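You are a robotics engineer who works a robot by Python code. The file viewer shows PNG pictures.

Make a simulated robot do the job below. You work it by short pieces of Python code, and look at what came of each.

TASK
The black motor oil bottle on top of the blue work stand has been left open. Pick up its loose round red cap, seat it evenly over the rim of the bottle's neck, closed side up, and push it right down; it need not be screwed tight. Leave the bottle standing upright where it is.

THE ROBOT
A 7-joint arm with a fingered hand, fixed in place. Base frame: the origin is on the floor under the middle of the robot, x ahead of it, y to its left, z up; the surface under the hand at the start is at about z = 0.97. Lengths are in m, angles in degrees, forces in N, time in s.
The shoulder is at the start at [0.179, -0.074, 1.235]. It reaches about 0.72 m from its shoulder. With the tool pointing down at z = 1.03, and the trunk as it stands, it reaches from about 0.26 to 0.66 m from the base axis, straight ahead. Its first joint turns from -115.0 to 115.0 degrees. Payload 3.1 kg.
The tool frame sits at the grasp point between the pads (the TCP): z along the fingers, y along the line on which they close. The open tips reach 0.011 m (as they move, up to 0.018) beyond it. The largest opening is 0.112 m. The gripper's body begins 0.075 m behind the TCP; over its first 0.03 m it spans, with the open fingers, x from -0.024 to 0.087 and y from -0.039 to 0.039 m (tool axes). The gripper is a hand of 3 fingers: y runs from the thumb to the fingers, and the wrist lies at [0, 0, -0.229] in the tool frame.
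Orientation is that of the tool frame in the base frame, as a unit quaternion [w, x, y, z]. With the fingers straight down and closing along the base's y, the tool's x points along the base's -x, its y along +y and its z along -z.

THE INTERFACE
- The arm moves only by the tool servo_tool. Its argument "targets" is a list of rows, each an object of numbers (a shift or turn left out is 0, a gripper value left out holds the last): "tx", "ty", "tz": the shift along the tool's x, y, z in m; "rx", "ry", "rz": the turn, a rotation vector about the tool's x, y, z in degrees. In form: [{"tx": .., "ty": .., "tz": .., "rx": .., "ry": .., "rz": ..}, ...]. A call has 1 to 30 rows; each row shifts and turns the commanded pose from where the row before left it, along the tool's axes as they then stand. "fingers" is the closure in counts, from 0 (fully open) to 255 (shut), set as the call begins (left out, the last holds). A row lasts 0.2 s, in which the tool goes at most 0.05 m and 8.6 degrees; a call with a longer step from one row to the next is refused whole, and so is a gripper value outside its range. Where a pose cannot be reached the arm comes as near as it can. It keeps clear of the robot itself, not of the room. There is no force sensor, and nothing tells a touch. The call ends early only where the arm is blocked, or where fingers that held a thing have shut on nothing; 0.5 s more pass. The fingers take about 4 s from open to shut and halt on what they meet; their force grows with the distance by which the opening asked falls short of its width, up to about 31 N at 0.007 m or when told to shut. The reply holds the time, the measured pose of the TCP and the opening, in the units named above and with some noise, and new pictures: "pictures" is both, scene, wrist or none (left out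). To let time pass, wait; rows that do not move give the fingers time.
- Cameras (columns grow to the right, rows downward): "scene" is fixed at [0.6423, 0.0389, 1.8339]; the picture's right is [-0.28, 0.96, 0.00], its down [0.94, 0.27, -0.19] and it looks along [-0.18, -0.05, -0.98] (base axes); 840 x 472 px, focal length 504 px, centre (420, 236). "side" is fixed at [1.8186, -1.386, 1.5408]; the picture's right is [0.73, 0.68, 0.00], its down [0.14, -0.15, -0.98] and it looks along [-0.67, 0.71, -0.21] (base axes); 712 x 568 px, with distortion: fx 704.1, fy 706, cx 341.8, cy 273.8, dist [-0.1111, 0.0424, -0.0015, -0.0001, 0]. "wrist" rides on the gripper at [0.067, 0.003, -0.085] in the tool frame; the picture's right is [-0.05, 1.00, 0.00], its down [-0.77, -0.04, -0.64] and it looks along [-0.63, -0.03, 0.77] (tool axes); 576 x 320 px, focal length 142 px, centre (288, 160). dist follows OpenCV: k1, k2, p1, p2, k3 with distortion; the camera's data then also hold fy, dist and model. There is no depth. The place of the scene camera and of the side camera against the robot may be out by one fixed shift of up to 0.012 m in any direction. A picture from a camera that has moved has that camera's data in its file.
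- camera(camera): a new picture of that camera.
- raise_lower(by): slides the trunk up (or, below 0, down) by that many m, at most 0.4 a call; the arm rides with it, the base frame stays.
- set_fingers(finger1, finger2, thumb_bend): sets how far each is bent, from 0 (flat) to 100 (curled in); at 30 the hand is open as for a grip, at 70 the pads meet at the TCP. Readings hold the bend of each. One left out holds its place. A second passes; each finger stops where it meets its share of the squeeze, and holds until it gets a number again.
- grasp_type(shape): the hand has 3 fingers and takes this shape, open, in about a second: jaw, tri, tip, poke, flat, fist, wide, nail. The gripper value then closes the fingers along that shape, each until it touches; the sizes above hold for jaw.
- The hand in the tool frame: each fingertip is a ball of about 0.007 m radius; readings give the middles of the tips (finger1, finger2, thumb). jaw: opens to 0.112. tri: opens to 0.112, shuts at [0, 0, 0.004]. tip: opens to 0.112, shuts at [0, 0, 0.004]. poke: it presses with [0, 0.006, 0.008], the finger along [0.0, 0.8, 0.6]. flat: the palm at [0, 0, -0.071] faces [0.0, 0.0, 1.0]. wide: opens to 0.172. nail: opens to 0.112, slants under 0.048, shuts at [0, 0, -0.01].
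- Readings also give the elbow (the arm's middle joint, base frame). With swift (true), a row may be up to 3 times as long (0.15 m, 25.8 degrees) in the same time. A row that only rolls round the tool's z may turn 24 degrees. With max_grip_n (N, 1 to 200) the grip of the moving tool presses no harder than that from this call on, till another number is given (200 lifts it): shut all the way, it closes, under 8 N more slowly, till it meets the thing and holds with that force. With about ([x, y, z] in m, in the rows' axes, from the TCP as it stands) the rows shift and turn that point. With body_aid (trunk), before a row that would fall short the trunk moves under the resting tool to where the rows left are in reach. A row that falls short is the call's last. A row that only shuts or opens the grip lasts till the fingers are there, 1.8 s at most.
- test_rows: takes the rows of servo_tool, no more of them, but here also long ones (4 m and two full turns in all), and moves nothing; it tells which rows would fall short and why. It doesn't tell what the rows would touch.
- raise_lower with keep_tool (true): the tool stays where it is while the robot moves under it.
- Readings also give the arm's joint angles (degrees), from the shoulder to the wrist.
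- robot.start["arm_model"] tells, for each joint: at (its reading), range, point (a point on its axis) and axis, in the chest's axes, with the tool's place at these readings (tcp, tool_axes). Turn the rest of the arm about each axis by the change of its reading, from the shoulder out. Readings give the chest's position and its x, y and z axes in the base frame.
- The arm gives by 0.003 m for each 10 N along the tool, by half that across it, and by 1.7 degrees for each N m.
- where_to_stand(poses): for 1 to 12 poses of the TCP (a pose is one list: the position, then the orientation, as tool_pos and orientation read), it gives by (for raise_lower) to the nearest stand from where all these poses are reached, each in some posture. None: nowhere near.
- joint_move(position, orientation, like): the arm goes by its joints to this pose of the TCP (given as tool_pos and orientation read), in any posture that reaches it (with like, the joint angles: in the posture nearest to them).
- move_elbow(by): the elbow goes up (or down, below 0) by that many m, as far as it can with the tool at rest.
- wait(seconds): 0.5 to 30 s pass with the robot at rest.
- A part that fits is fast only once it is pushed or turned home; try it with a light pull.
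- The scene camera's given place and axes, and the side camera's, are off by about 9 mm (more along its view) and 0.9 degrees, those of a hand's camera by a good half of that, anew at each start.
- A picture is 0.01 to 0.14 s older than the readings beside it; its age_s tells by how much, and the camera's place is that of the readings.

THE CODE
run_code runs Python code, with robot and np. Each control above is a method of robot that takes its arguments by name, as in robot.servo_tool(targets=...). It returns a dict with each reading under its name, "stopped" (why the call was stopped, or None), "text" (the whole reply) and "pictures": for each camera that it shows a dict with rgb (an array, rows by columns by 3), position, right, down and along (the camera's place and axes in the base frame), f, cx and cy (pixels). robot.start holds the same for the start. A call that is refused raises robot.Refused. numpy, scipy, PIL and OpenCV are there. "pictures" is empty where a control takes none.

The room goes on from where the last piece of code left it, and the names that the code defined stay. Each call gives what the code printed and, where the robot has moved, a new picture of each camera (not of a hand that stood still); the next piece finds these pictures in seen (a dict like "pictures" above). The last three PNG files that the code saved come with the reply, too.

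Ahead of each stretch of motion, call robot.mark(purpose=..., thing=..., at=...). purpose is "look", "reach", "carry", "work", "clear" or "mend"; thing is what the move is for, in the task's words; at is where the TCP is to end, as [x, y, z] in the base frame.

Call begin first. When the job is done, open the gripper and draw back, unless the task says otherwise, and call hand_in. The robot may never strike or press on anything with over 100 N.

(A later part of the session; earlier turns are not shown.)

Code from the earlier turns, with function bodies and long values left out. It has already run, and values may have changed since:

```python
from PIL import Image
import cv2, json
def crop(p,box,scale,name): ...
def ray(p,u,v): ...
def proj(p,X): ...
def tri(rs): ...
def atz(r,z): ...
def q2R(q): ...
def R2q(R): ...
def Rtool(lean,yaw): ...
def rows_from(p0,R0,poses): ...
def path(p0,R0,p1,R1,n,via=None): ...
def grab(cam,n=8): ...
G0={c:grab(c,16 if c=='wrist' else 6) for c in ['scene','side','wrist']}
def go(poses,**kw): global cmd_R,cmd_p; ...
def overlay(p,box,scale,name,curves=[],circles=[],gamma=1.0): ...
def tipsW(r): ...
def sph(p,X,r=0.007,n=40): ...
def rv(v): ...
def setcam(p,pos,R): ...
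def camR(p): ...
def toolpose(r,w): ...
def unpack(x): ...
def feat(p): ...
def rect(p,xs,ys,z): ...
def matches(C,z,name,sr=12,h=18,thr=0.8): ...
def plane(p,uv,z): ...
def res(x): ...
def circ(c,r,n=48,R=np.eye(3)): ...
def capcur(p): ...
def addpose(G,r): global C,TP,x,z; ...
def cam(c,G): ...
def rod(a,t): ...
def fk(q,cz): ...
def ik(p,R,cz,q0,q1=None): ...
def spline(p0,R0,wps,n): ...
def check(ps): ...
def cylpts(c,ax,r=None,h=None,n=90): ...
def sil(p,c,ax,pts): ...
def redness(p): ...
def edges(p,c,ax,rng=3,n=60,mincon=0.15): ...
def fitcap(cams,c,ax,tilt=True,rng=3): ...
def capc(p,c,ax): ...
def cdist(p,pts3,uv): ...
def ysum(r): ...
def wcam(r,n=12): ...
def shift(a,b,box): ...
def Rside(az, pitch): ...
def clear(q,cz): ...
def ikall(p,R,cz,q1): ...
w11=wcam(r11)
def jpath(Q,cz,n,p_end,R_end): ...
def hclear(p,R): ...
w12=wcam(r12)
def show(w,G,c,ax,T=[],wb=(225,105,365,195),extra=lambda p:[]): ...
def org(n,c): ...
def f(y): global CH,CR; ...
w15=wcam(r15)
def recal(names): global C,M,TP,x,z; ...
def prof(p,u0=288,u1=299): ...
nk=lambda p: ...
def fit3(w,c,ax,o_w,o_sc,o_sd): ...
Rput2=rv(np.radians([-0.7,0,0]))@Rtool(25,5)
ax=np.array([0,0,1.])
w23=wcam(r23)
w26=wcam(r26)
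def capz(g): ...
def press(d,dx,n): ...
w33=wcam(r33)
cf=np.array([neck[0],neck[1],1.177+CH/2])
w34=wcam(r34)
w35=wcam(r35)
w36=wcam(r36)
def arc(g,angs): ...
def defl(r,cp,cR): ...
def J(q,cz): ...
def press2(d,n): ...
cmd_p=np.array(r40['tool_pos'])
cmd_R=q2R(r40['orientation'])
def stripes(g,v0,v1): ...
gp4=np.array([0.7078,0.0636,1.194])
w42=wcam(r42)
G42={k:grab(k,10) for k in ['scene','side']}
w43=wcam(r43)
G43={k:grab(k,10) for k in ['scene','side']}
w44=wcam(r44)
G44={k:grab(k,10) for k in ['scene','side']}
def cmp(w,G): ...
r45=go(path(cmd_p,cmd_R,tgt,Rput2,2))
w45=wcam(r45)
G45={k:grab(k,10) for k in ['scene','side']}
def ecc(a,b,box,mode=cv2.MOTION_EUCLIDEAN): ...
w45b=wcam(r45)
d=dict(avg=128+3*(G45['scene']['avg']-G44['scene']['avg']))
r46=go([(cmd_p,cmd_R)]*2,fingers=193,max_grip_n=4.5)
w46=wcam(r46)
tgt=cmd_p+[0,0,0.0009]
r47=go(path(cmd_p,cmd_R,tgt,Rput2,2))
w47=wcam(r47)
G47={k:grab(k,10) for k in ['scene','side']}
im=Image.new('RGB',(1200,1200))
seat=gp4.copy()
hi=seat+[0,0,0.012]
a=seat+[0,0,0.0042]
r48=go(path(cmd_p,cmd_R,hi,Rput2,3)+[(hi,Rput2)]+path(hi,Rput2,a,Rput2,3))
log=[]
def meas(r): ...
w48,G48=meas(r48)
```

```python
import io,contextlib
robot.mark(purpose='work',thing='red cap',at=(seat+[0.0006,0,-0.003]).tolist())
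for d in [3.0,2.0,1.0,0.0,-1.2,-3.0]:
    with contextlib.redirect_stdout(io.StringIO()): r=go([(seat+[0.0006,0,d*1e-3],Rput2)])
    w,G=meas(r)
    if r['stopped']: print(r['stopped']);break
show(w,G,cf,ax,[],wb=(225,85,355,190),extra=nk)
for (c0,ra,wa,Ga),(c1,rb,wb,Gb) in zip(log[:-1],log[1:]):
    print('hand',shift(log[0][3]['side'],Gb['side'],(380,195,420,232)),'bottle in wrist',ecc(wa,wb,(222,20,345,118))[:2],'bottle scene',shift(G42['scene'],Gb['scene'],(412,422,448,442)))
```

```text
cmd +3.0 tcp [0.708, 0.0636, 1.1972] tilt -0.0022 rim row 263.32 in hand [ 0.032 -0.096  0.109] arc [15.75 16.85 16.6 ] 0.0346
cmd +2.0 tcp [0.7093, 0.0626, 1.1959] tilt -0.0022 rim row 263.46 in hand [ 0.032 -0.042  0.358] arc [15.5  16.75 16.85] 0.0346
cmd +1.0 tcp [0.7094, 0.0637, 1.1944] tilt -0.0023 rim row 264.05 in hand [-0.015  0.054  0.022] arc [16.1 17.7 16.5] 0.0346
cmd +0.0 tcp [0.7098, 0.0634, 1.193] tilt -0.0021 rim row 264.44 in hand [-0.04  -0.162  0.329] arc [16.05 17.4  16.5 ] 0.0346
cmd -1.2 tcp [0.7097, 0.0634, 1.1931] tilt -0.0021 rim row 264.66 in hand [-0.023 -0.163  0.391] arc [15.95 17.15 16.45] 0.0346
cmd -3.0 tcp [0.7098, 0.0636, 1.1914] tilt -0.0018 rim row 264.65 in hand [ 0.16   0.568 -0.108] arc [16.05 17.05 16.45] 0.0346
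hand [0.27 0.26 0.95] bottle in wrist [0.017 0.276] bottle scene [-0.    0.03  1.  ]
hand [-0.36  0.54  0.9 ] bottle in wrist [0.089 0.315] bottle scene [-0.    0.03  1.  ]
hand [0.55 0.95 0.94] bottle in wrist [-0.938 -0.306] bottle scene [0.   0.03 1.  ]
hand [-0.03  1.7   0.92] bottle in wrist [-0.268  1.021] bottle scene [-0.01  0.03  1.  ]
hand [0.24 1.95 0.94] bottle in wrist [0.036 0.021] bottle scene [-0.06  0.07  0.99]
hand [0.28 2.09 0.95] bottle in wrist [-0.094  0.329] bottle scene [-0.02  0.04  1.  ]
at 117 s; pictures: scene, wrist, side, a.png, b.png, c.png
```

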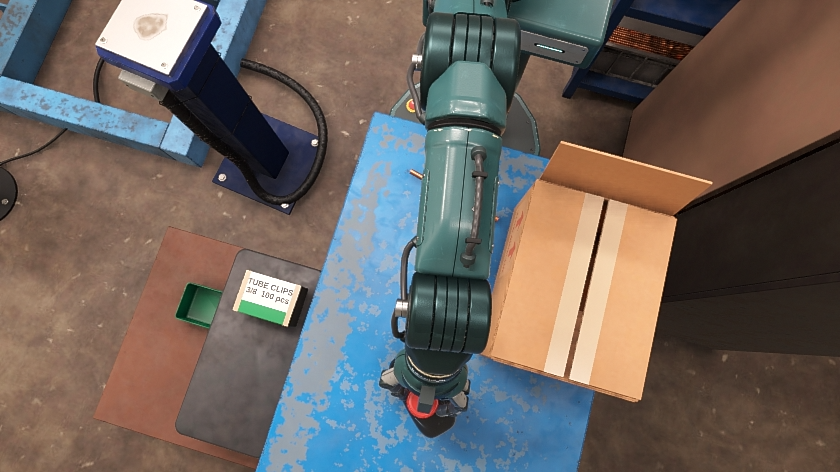

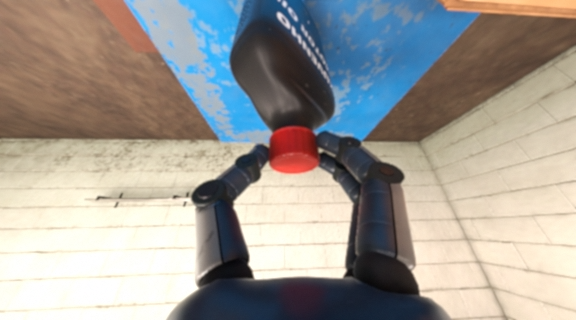

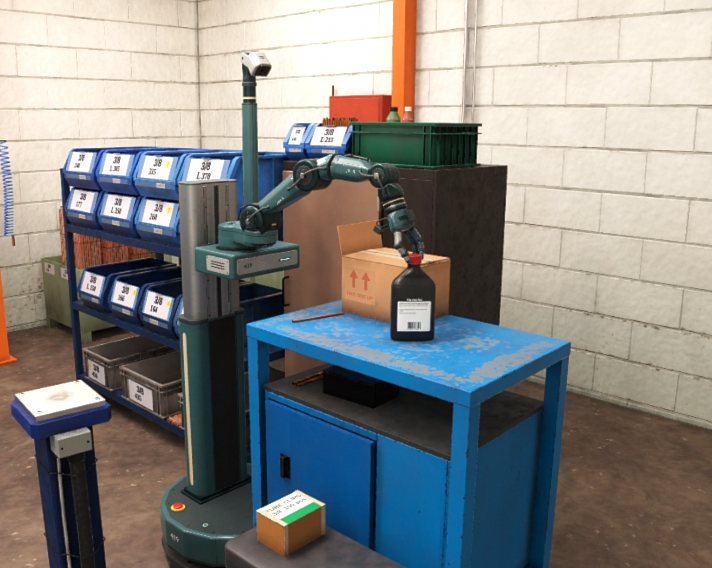

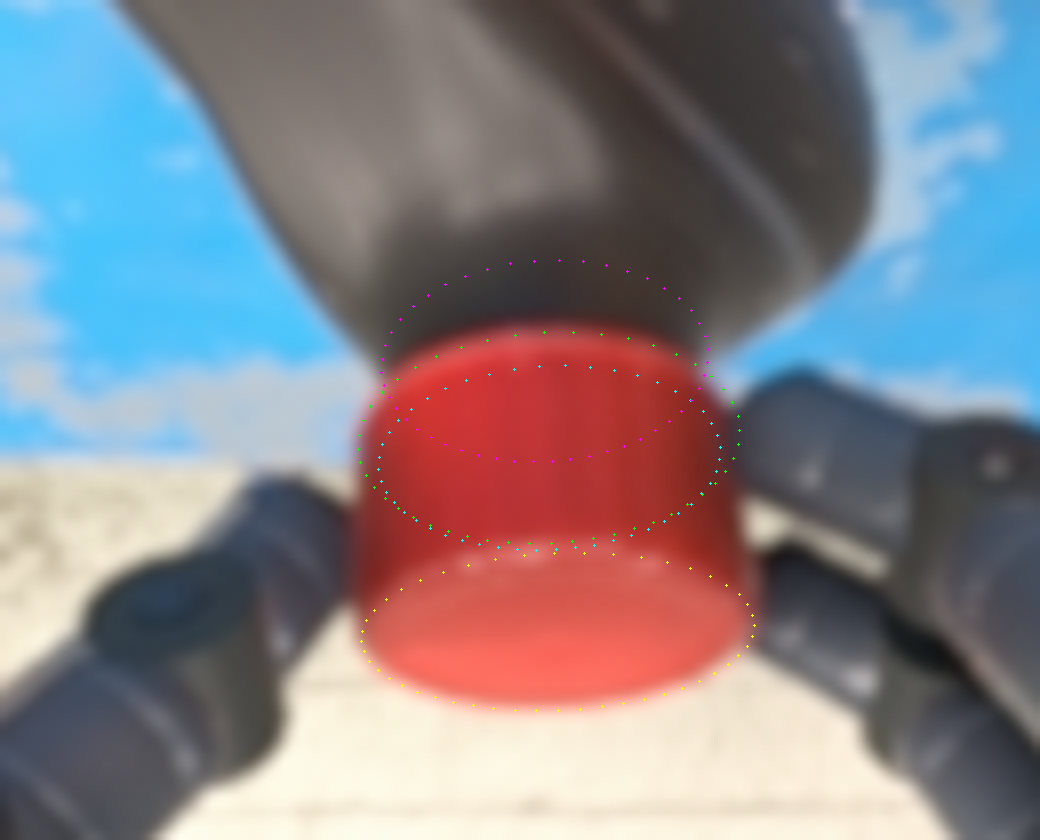

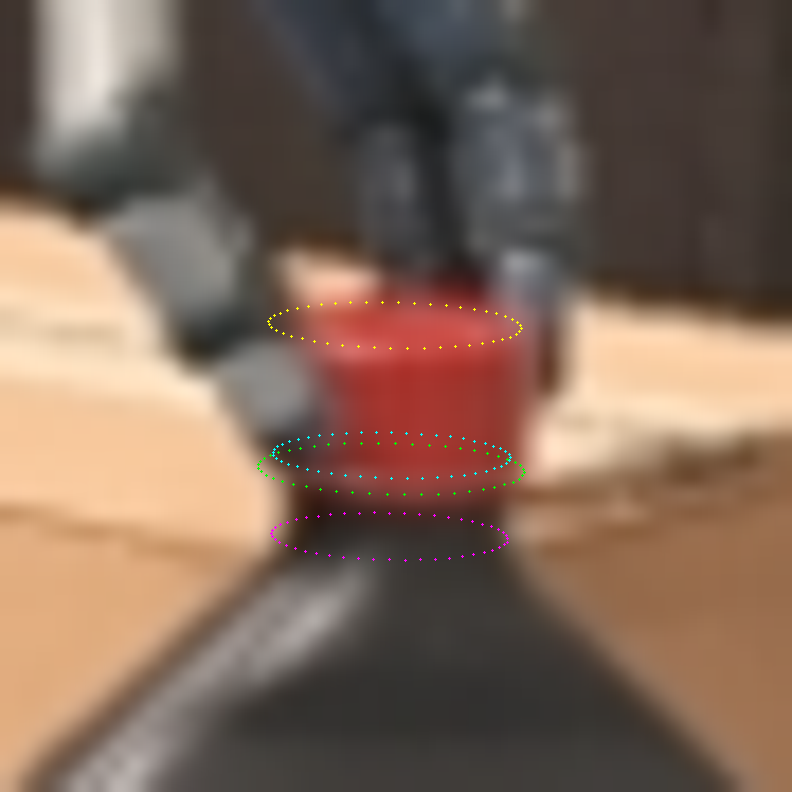

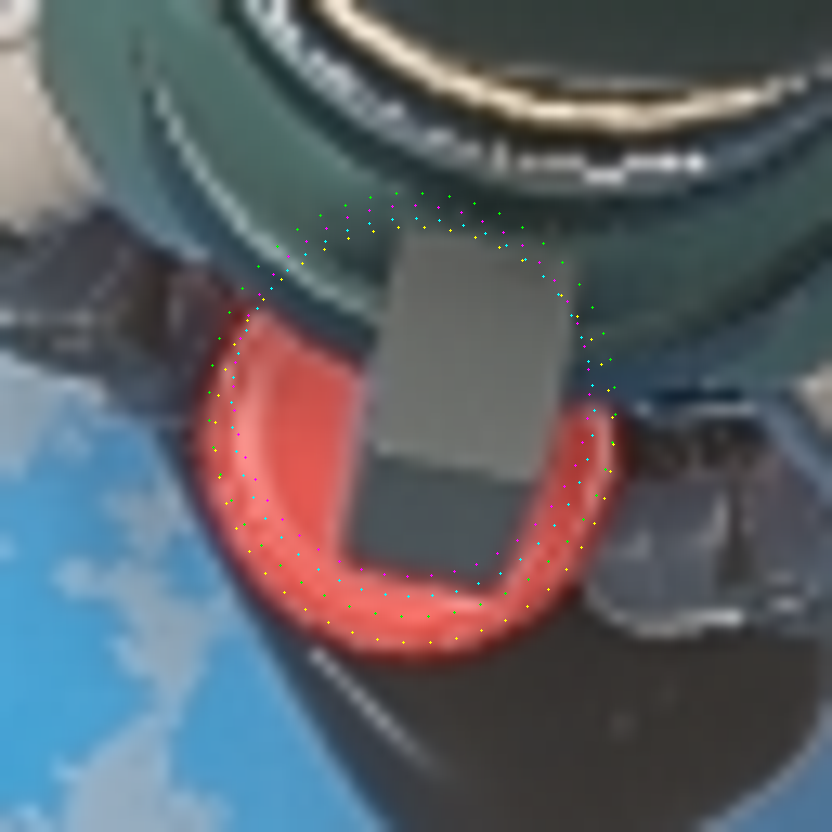

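```python
wS,GS=w,G;pS=cmd_p.copy();piv=np.array([0.7111,0.0637,0])
def turned(a):
    Rz=rv(np.radians([0,0,-a]));return piv+Rz@(pS-piv),Rz@Rput2
ps=[turned(a) for a in [1.5,4.5,8.5,12.5,15]]
assert check(ps+[turned(a) for a in [20,25,30,32]])
robot.mark(purpose='work',thing='red cap',at=turned(32)[0].tolist())
r50=go(ps)
w50,G50=meas(r50)
def state(G): print('cap side',shift(GS['side'],G['side'],(414,260,423,268)),'label',shift(G0['side'],G['side'],(394,300,434,334)),'shoulder',shift(G0['side'],G['side'],(388,272,440,300)),'bottle end',shift(GS['scene'],G['scene'],(414,426,448,442)),'rim profile',G['side']['avg'][262:268,412:417,0].mean(1).round(0))
state(GS);state(G50)
show(w50,G50,cf,ax,[],wb=(225,85,355,190),extra=nk)
```

```text
max step 0.0002 5.0
every row is in reach
fingertips at the last pose, as now bent (base frame): [[0.714, 0.088, 1.182], [0.73, 0.081, 1.19], [0.7, 0.043, 1.188]]
t: 118.6
tool_pos: [0.7101, 0.0651, 1.1917]
orientation: [0.213, 0.083, 0.973, -0.021]
opening: 0.0344
shape: jaw
bend: [59.0, 58.0, 58.0]
fingertips: [[0.009, 0.0236, 0.0036], [-0.0102, 0.024, 0.004], [0.0005, -0.024, 0.0027]]
joint angles: [4.4, -16.8, 46.7, 48.8, -10.6, 61.9, -64.7]
elbow: [0.387, 0.0303, 1.3895]
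joints allow a turn about the tool's z of: [250.0, -110.0]
trunk travel left (down, up): [-0.829, 0.161]
chest position: [0.0028, 0.0025, 1.2517]
chest axes: [[1.0, -0.0001, -0.0016], [0.0001, 1.0, -0.0013], [0.0016, 0.0013, 1.0]]
cmd [0.7085 0.0643 1.191 ] err [0.0016 0.0008 0.0007] [0.41 0.15 0.18]
cmd -3.0 tcp [0.7101, 0.0651, 1.1917] tilt -0.0016 rim row 264.78 in hand [ 0.329  0.885 -0.908] arc [16.95 17.1  16.55] 0.0344
cap side [0.01 0.05 1.  ] label [0.03 0.02 1.  ] shoulder [ 0.04 -0.02  1.  ] bottle end [-0.    0.01  1.  ] rim profile [136. 134.  99.  52.  39.  42.]
cap side [0.12 0.19 0.99] label [0.03 0.02 1.  ] shoulder [ 0.04 -0.01  1.  ] bottle end [-0.04  0.04  1.  ] rim profile [158. 150. 122.  63.  43.  45.]
at 119 s; pictures: scene, wrist, side, a.png, b.png, c.png
```

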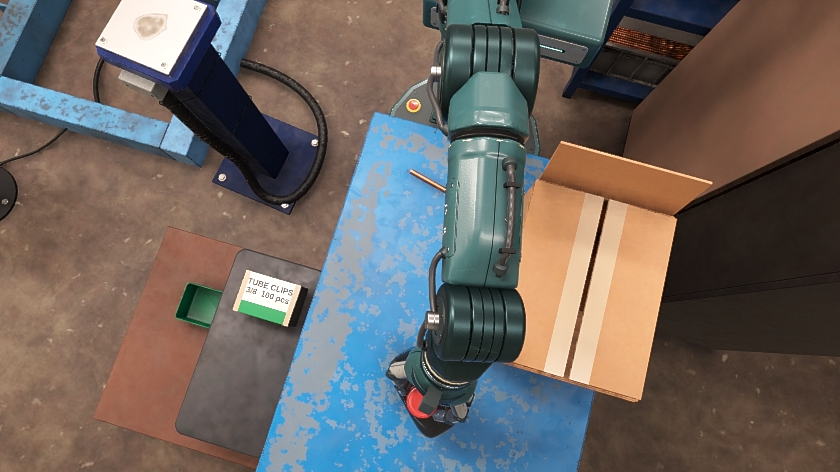

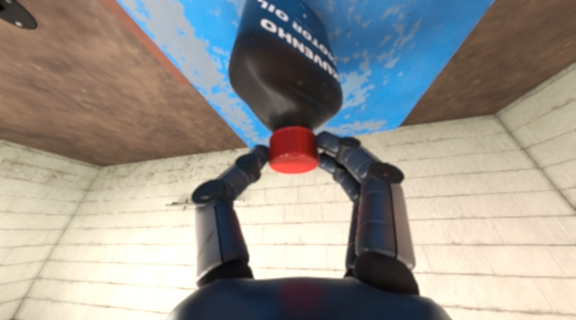

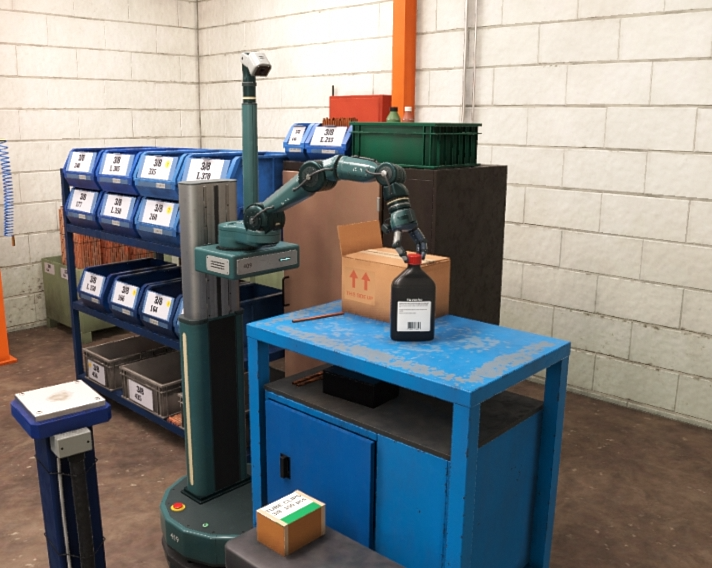

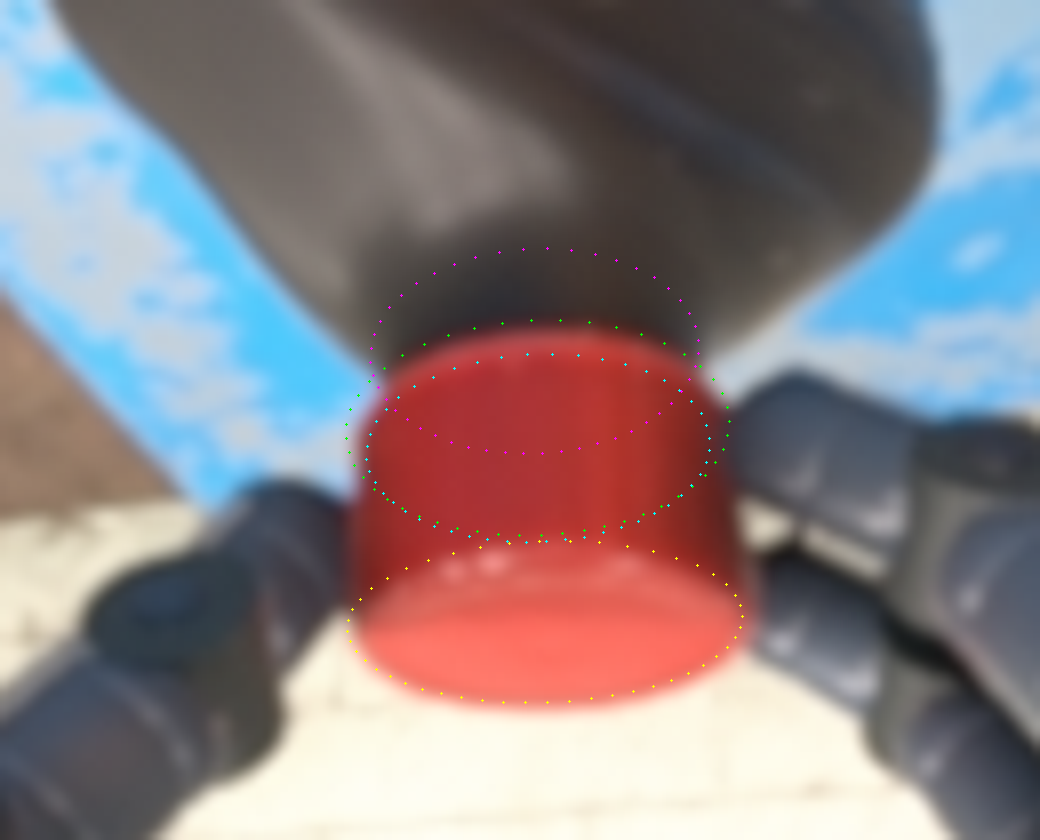

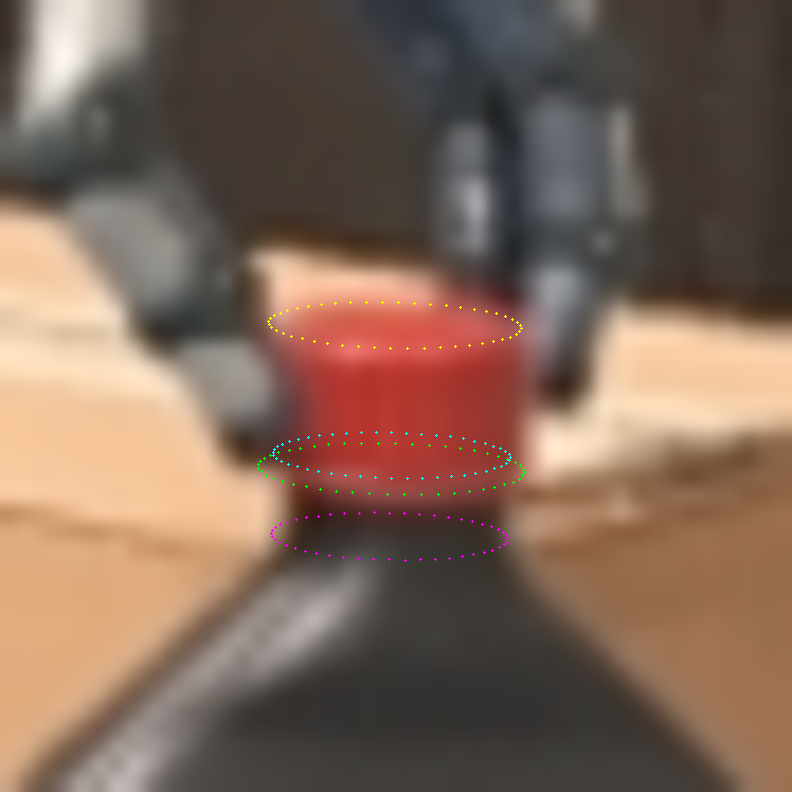

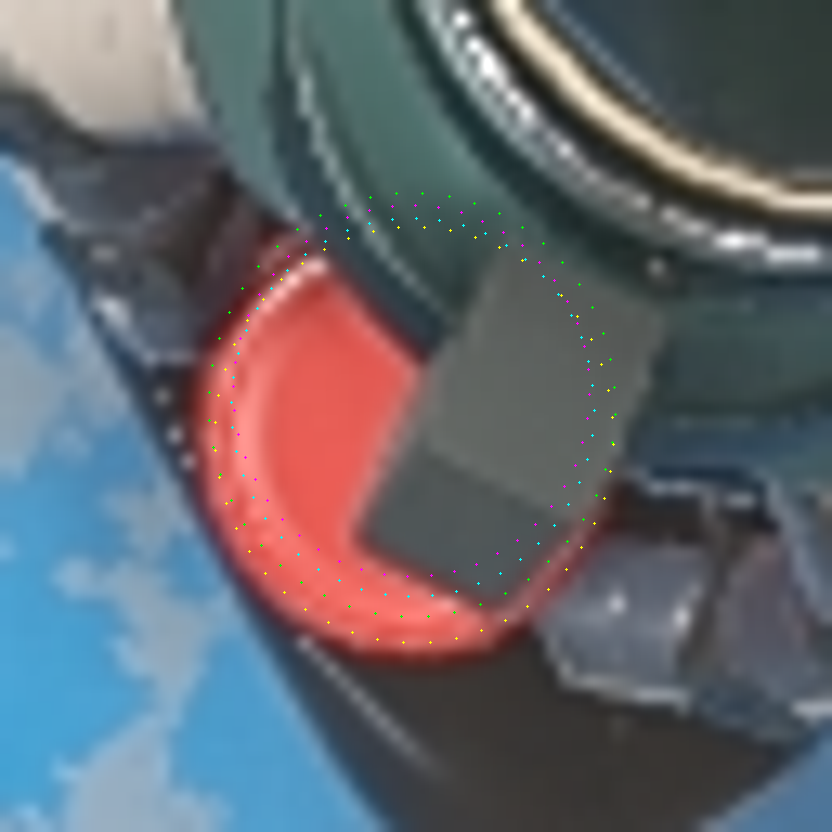

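```python
Gn={k:grab(k,8) for k in ['scene','side','wrist']}
from PIL import Image
Image.fromarray(Gn['wrist']['rgb']).resize((1152,640),Image.LANCZOS).save('a.png')
Image.fromarray(Gn['side']['rgb'][225:345,360:470]).resize((880,960),Image.LANCZOS).save('b.png')
Image.fromarray(Gn['scene']['rgb'][300:472,320:560]).resize((1200,860),Image.LANCZOS).save('c.png')
print(capz(Gn['side']));state(Gn);print(Gn['wrist'].get('tp'))
```

```text
264.78477826714516
cap side [0.12 0.19 0.99] label [0.03 0.02 1.  ] shoulder [ 0.04 -0.01  1.  ] bottle end [-0.04  0.04  1.  ] rim profile [158. 149. 121.  63.  43.  45.]
None
at 119 s; pictures: a.png, b.png, c.png
```

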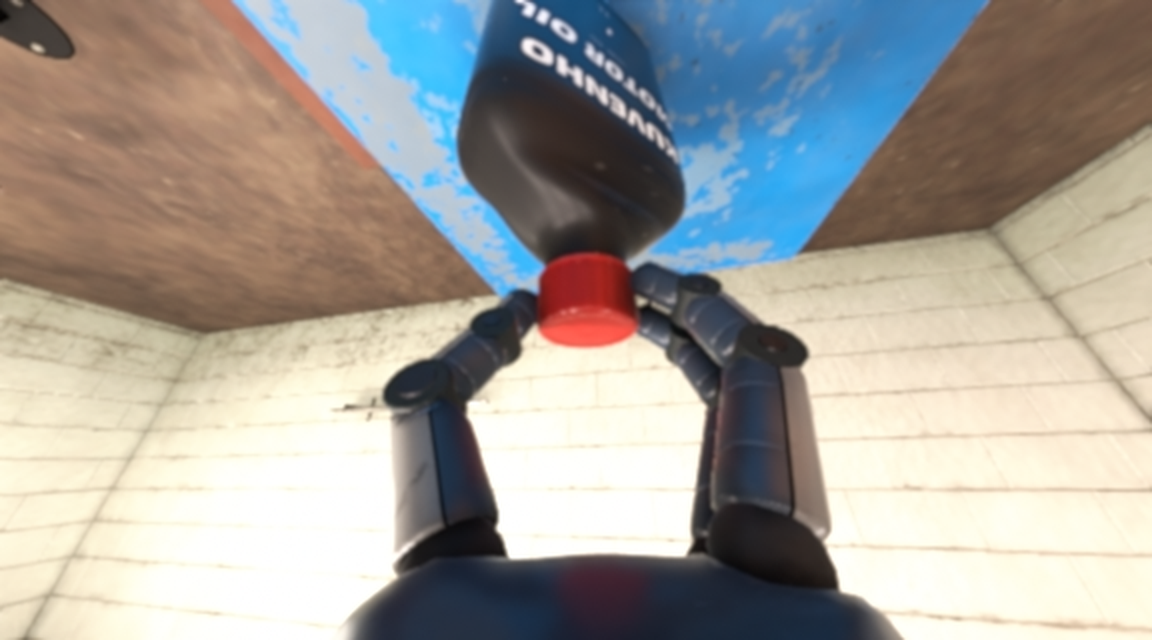

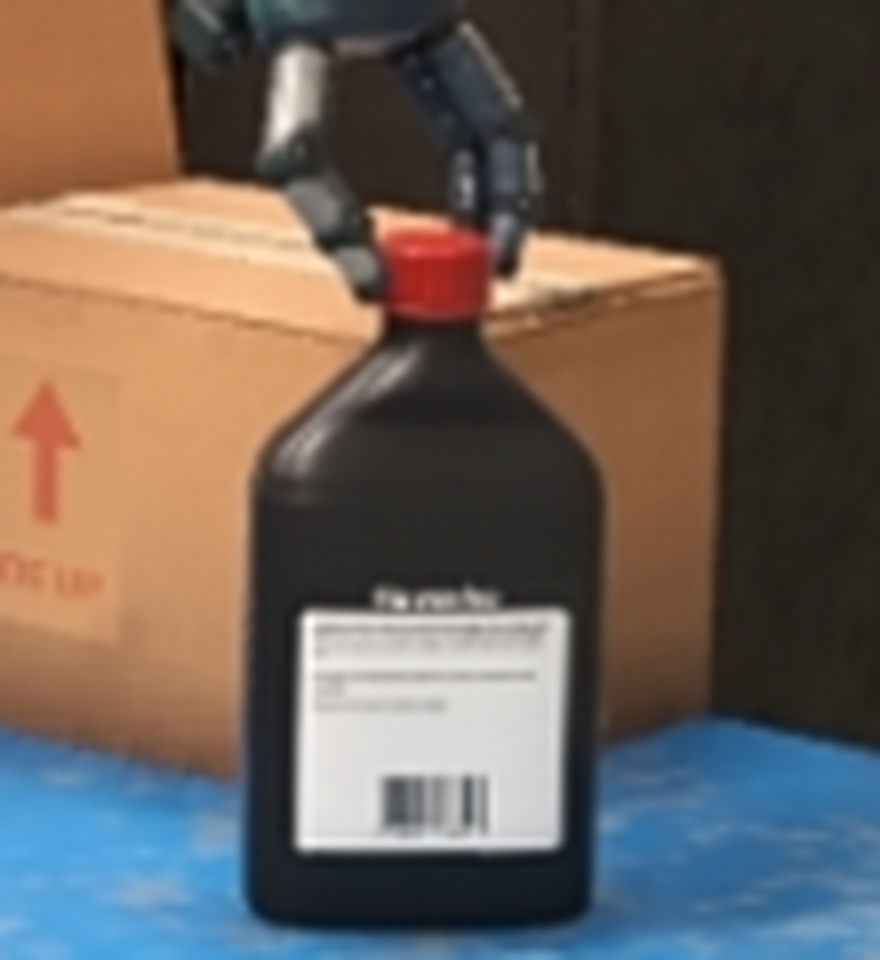

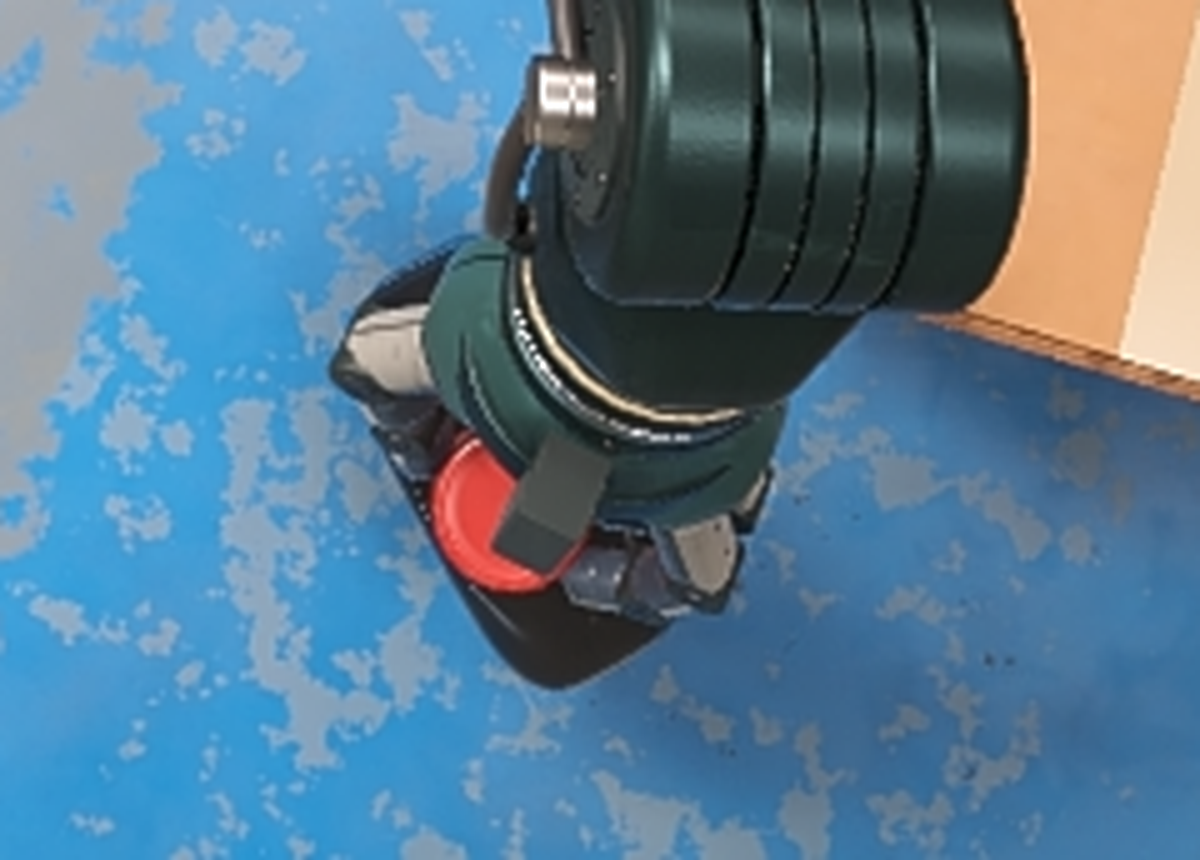

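```python
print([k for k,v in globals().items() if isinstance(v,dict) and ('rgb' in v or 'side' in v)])
print(len(log))
for i,l in enumerate(log): print(i,l[0].round(4),l[1]['tool_pos'],l[1]['opening'],'%.2f'%capz(l[3]['side']))
def gm(a,g=.6): return np.clip(255*(a/255.)**g,0,255).astype(np.uint8)
A=np.concatenate([gm(G0['side']['avg'][245:290,392:437]),gm(Gn['side']['avg'][245:290,392:437])],1)
Image.fromarray(A).resize((1260,630),Image.BICUBIC).save('a.png')
```

```text
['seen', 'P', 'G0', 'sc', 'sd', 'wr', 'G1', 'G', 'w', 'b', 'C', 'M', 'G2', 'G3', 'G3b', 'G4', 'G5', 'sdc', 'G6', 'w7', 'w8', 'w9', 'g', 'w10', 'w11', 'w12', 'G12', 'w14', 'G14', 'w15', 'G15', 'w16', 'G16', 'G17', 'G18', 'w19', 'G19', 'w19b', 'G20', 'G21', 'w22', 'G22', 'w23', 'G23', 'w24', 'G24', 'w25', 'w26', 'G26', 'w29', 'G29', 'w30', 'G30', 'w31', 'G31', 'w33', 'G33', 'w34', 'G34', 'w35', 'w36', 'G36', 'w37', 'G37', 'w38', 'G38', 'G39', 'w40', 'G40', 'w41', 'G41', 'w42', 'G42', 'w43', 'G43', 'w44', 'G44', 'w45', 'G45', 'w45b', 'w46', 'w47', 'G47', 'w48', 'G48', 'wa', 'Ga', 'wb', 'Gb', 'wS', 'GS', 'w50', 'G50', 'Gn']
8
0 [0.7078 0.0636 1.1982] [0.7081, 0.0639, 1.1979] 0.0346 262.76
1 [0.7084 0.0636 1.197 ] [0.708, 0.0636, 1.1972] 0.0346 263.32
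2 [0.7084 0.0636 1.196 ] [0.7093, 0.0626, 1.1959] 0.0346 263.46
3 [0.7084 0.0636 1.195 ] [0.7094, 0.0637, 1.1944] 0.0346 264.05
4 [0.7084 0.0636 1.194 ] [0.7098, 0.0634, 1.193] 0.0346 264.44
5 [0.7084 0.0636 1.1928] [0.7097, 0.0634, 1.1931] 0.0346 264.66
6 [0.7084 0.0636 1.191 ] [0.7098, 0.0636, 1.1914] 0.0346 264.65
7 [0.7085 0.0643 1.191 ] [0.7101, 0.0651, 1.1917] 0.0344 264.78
at 119 s; pictures: a.png
```

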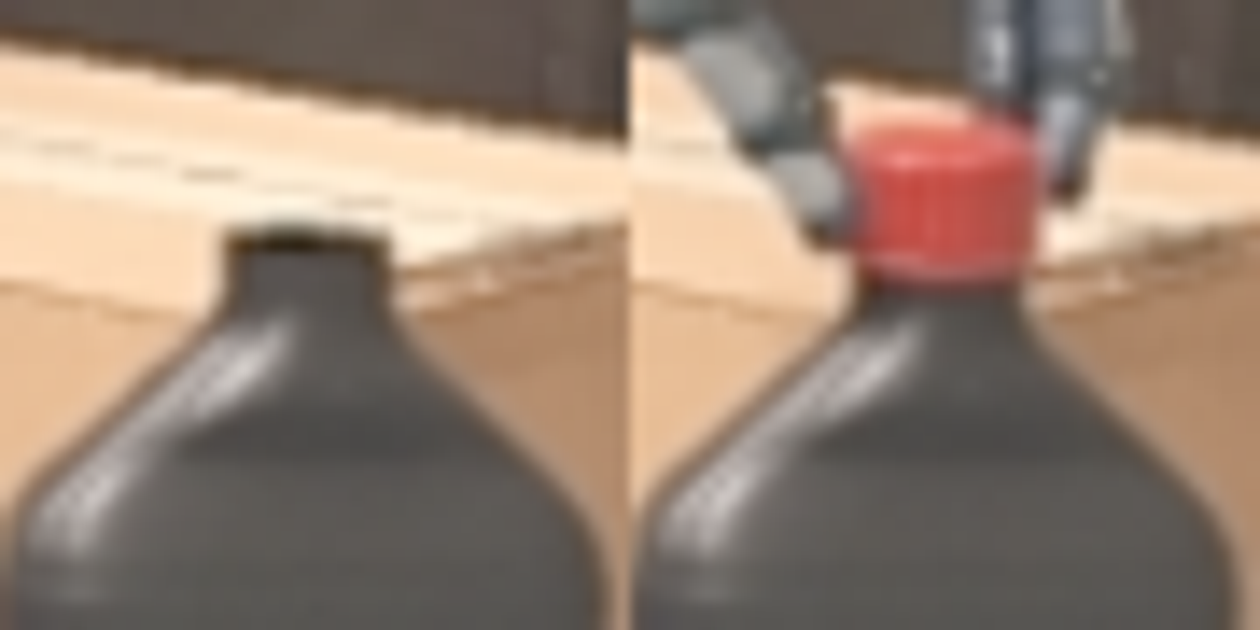

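```python
names=['w7','w8','w9','w10','w11','w12','w14','w15','w16','w19','w19b','w22','w23','w24','w25','w26']
from PIL import ImageDraw
tiles=[]
for n in names:
    im=Image.fromarray(globals()[n]['rgb']).resize((384,213));ImageDraw.Draw(im).text((4,4),n,fill=(255,255,0));tiles.append(np.array(im))
Image.fromarray(np.concatenate([np.concatenate(tiles[i:i+4],1) for i in range(0,16,4)],0)).save('a.png')
```

```text
at 119 s; pictures: a.png
```

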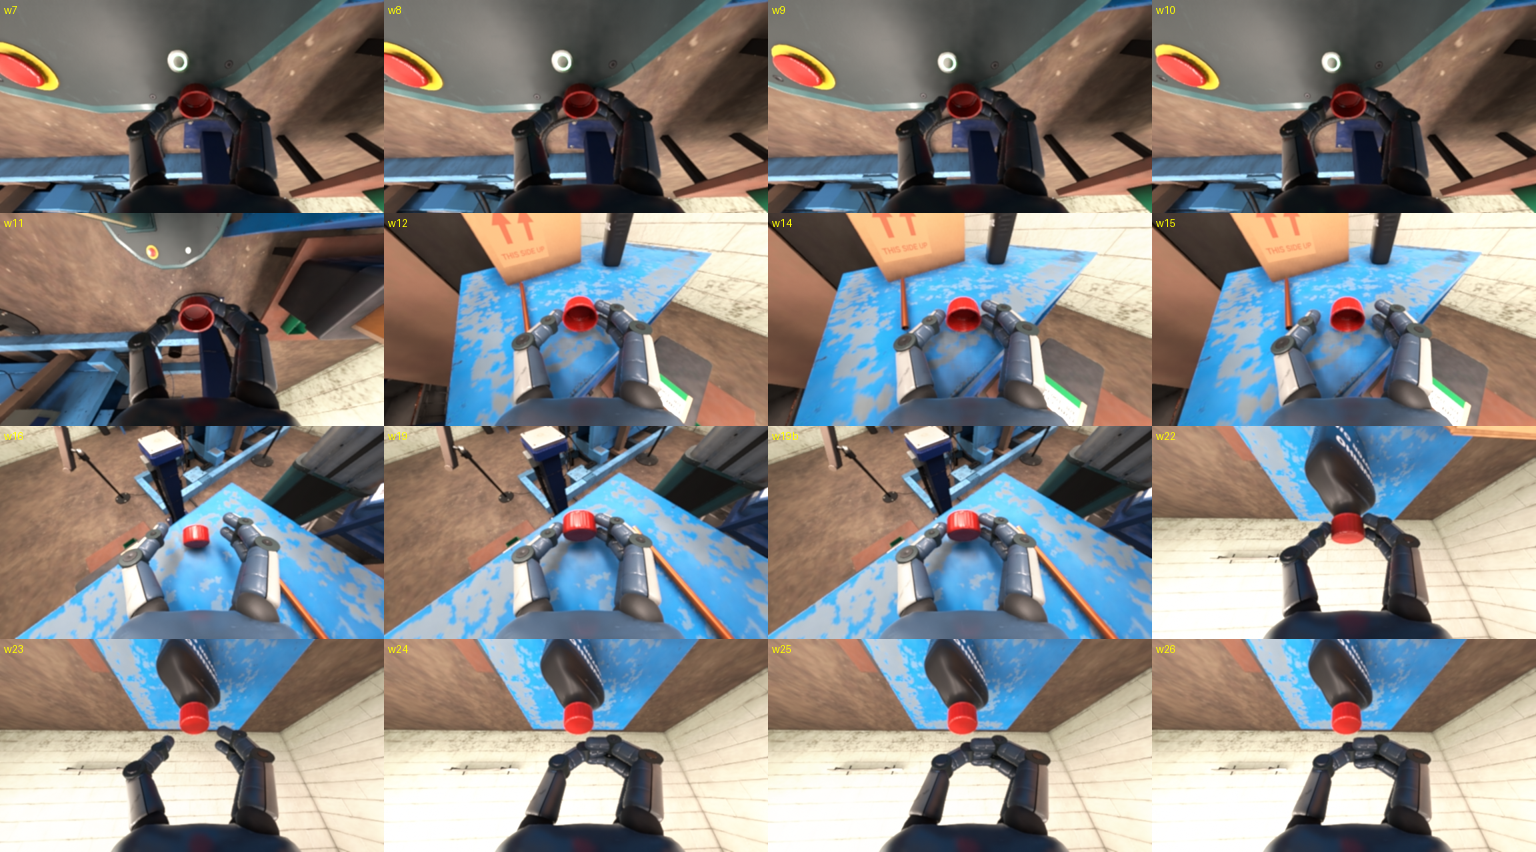

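```python
def crop(w,b,s,g=.8): 
    a=w.get('avg',w['rgb']).astype(float)[b[1]:b[3],b[0]:b[2]];return np.array(Image.fromarray(gm(a,g)).resize(((b[2]-b[0])*s,(b[3]-b[1])*s),Image.BICUBIC))
Image.fromarray(np.concatenate([crop(w12,(258,115,328,190),7),crop(w15,(258,115,328,190),7),crop(w11,(258,115,328,190),7,.6)],1)).save('a.png')
Image.fromarray(np.concatenate([crop(w23,(250,70,330,150),8,.6),crop(w26,(250,70,330,150),8,.6)],1)).save('b.png')
names=['w29','w30','w31','w33','w34','w35','w36','w37','w38','w40','w41','w42','w43','w44','w45','w45b','w46','w47','w48','wS','w50']
tiles=[]
for n in names:
    im=Image.fromarray(crop(globals()[n],(240,70,345,190),2,.7));ImageDraw.Draw(im).text((4,4),n,fill=(255,255,0));tiles.append(np.array(im))
Image.fromarray(np.concatenate([np.concatenate(tiles[i:i+7],1) for i in range(0,21,7)],0)).save('c.png')
```

```text
at 119 s; pictures: a.png, b.png, c.png
```

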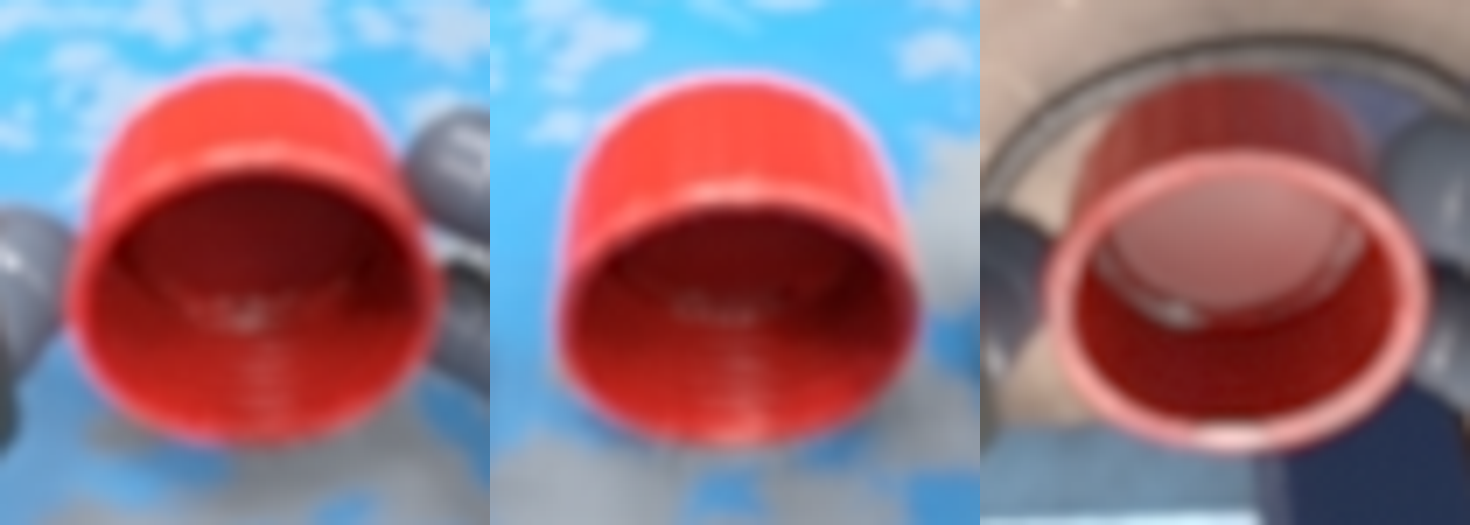

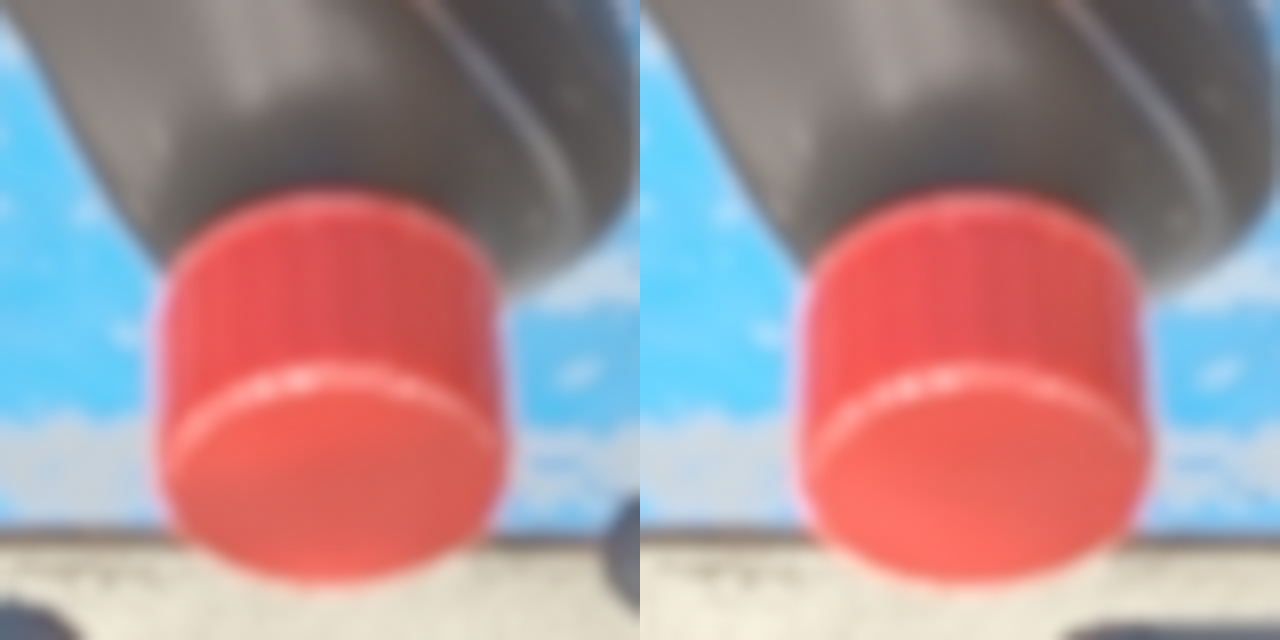

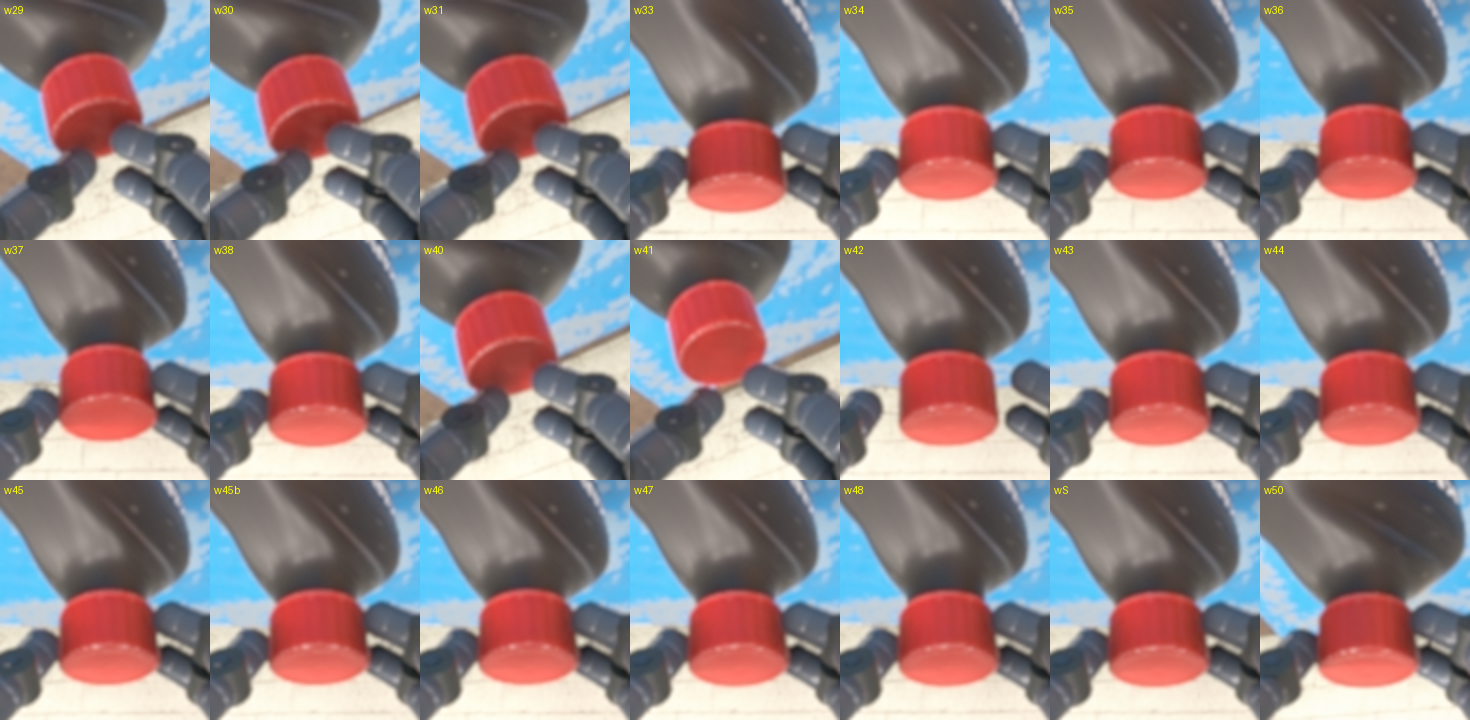

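```python
np.set_printoptions(linewidth=200)
for n in ['G23','G26','G41','G42','GS','G50','Gn']:
    g=globals()[n]['side']['avg']
    print(n,'top G',g[251:258,412:417,1].mean(1).round(0),' rim R',g[261:268,412:417,0].mean(1).round(0),' right edge G',g[261:263,418:425,1].mean(0).round(0), '%.2f'%capz(globals()[n]['side']))
A=np.concatenate([crop(globals()[n]['side'],(402,248,428,274),16,.8) for n in ['G41','GS','Gn']],1)
Image.fromarray(A).save('a.png')
```

```text
G23 top G [ 55. 128. 130.  67.  54.  59.  40.]  rim R [155. 151. 147. 107.  57.  42.  45.]  right edge G [ 39.  39.  70. 154. 217. 218. 210.] 264.62
G26 top G [ 53. 128. 137.  74.  61.  65.  42.]  rim R [166. 161. 156. 112.  59.  43.  46.]  right edge G [ 39.  39.  70. 154. 217. 217. 209.] 264.61
G41 top G [ 57. 132. 121.  56.  42.  61.  43.]  rim R [162. 158. 155. 114.  59.  43.  46.]  right edge G [ 38.  37.  59. 141. 215. 217. 208.] 264.66
G42 top G [57. 90. 88. 64. 58. 59. 36.]  rim R [143. 136. 133.  98.  52.  39.  42.]  right edge G [ 38.  38.  59. 135. 205. 207. 200.] 264.64
GS top G [42. 58. 54. 58. 57. 61. 37.]  rim R [143. 136. 134.  99.  52.  39.  42.]  right edge G [ 38.  38.  59. 137. 208. 208. 200.] 264.65
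G50 top G [ 59. 134. 134.  83.  67.  73.  41.]  rim R [163. 158. 150. 122.  63.  43.  45.]  right edge G [ 38.  39.  55. 136. 214. 214. 206.] 264.78
Gn top G [ 58. 133. 134.  84.  67.  73.  41.]  rim R [163. 158. 149. 121.  63.  43.  45.]  right edge G [ 38.  39.  56. 136. 214. 214. 205.] 264.78
at 119 s; pictures: a.png
```

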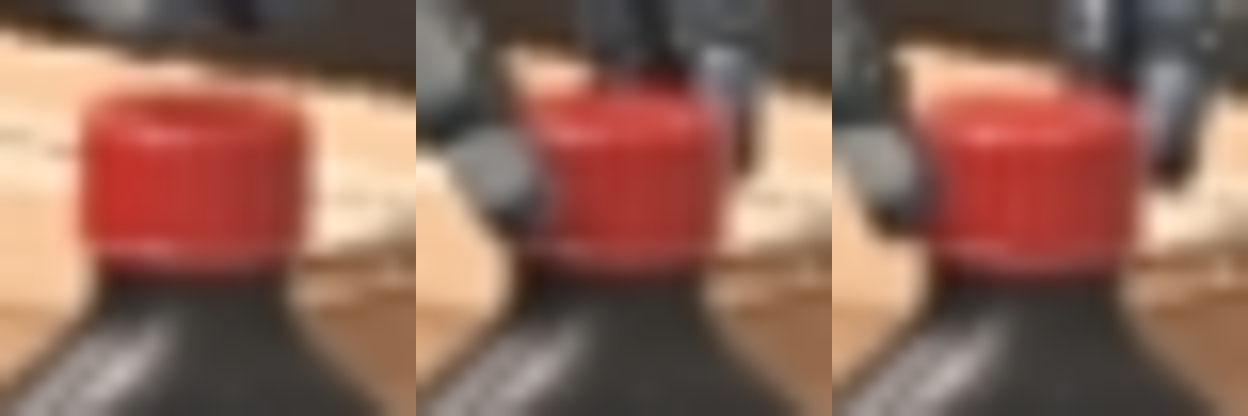

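```python
ps=[turned(a) for a in [18,22,26,30,32]]
if check(ps):
    robot.mark(purpose='work',thing='red cap',at=[float(x) for x in ps[-1][0]])
    r=go(ps)
    w51,G51=meas(r);state(G51)
    for n in ['G41','GS','G50','G51']:
        g=globals()[n]['side']['avg']
        print(n,'top G',g[251:258,412:417,1].mean(1).round(0),' rim R',g[261:268,412:417,0].mean(1).round(0),' right edge G',g[261:263,418:425,1].mean(0).round(0), '%.2f'%capz(globals()[n]['side']))
    Image.fromarray(np.concatenate([crop(globals()[n]['side'],(402,248,428,274),16,.8) for n in ['GS','G50','G51']],1)).save('a.png')
    Image.fromarray(np.concatenate([crop(w,(250,100,335,185),5,.7) for w in [wS,w50,w51]],1)).save('b.png')
```

```text
max step 0.0002 4.0
every row is in reach
fingertips at the last pose, as now bent (base frame): [[0.714, 0.089, 1.182], [0.73, 0.081, 1.19], [0.7, 0.043, 1.188]]
t: 120.1
tool_pos: [0.7095, 0.0662, 1.1908]
orientation: [0.205, 0.225, 0.951, -0.054]
opening: 0.0344
shape: jaw
bend: [59.0, 57.0, 58.0]
fingertips: [[0.009, 0.0236, 0.0036], [-0.0102, 0.024, 0.004], [0.0005, -0.024, 0.0027]]
joint angles: [-3.4, -9.7, 52.6, 37.5, -16.6, 71.6, -47.4]
elbow: [0.4024, 0.0562, 1.3674]
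joints allow a turn about the tool's z of: [230.0, -120.0]
trunk travel left (down, up): [-0.829, 0.161]
chest position: [0.0015, 0.0025, 1.251]
chest axes: [[1.0, 0.0001, -0.002], [-0.0001, 1.0, -0.0018], [0.002, 0.0018, 1.0]]
cmd [0.7088 0.065  1.191 ] err [ 0.0007  0.0012 -0.0002] [0.3  0.37 0.24]
cmd -3.0 tcp [0.7095, 0.0662, 1.1908] tilt -0.002 rim row 264.98 in hand [-0.213  0.991  1.782] arc [19.45 17.1  16.6 ] 0.0344
cap side [0.29 0.33 0.97] label [0.03 0.02 1.  ] shoulder [0.05 0.01 1.  ] bottle end [-0.15  0.24  0.85] rim profile [164. 155. 135.  69.  45.  46.]
G41 top G [ 57. 132. 121.  56.  42.  61.  43.]  rim R [162. 158. 155. 114.  59.  43.  46.]  right edge G [ 38.  37.  59. 141. 215. 217. 208.] 264.66
GS top G [42. 58. 54. 58. 57. 61. 37.]  rim R [143. 136. 134.  99.  52.  39.  42.]  right edge G [ 38.  38.  59. 137. 208. 208. 200.] 264.65
G50 top G [ 59. 134. 134.  83.  67.  73.  41.]  rim R [163. 158. 150. 122.  63.  43.  45.]  right edge G [ 38.  39.  55. 136. 214. 214. 206.] 264.78
G51 top G [ 57. 141. 157.  89.  63.  72.  43.]  rim R [169. 164. 155. 135.  69.  45.  46.]  right edge G [ 39.  35.  49. 122. 209. 212. 205.] 264.98
at 120 s; pictures: scene, wrist, side, a.png, b.png
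```

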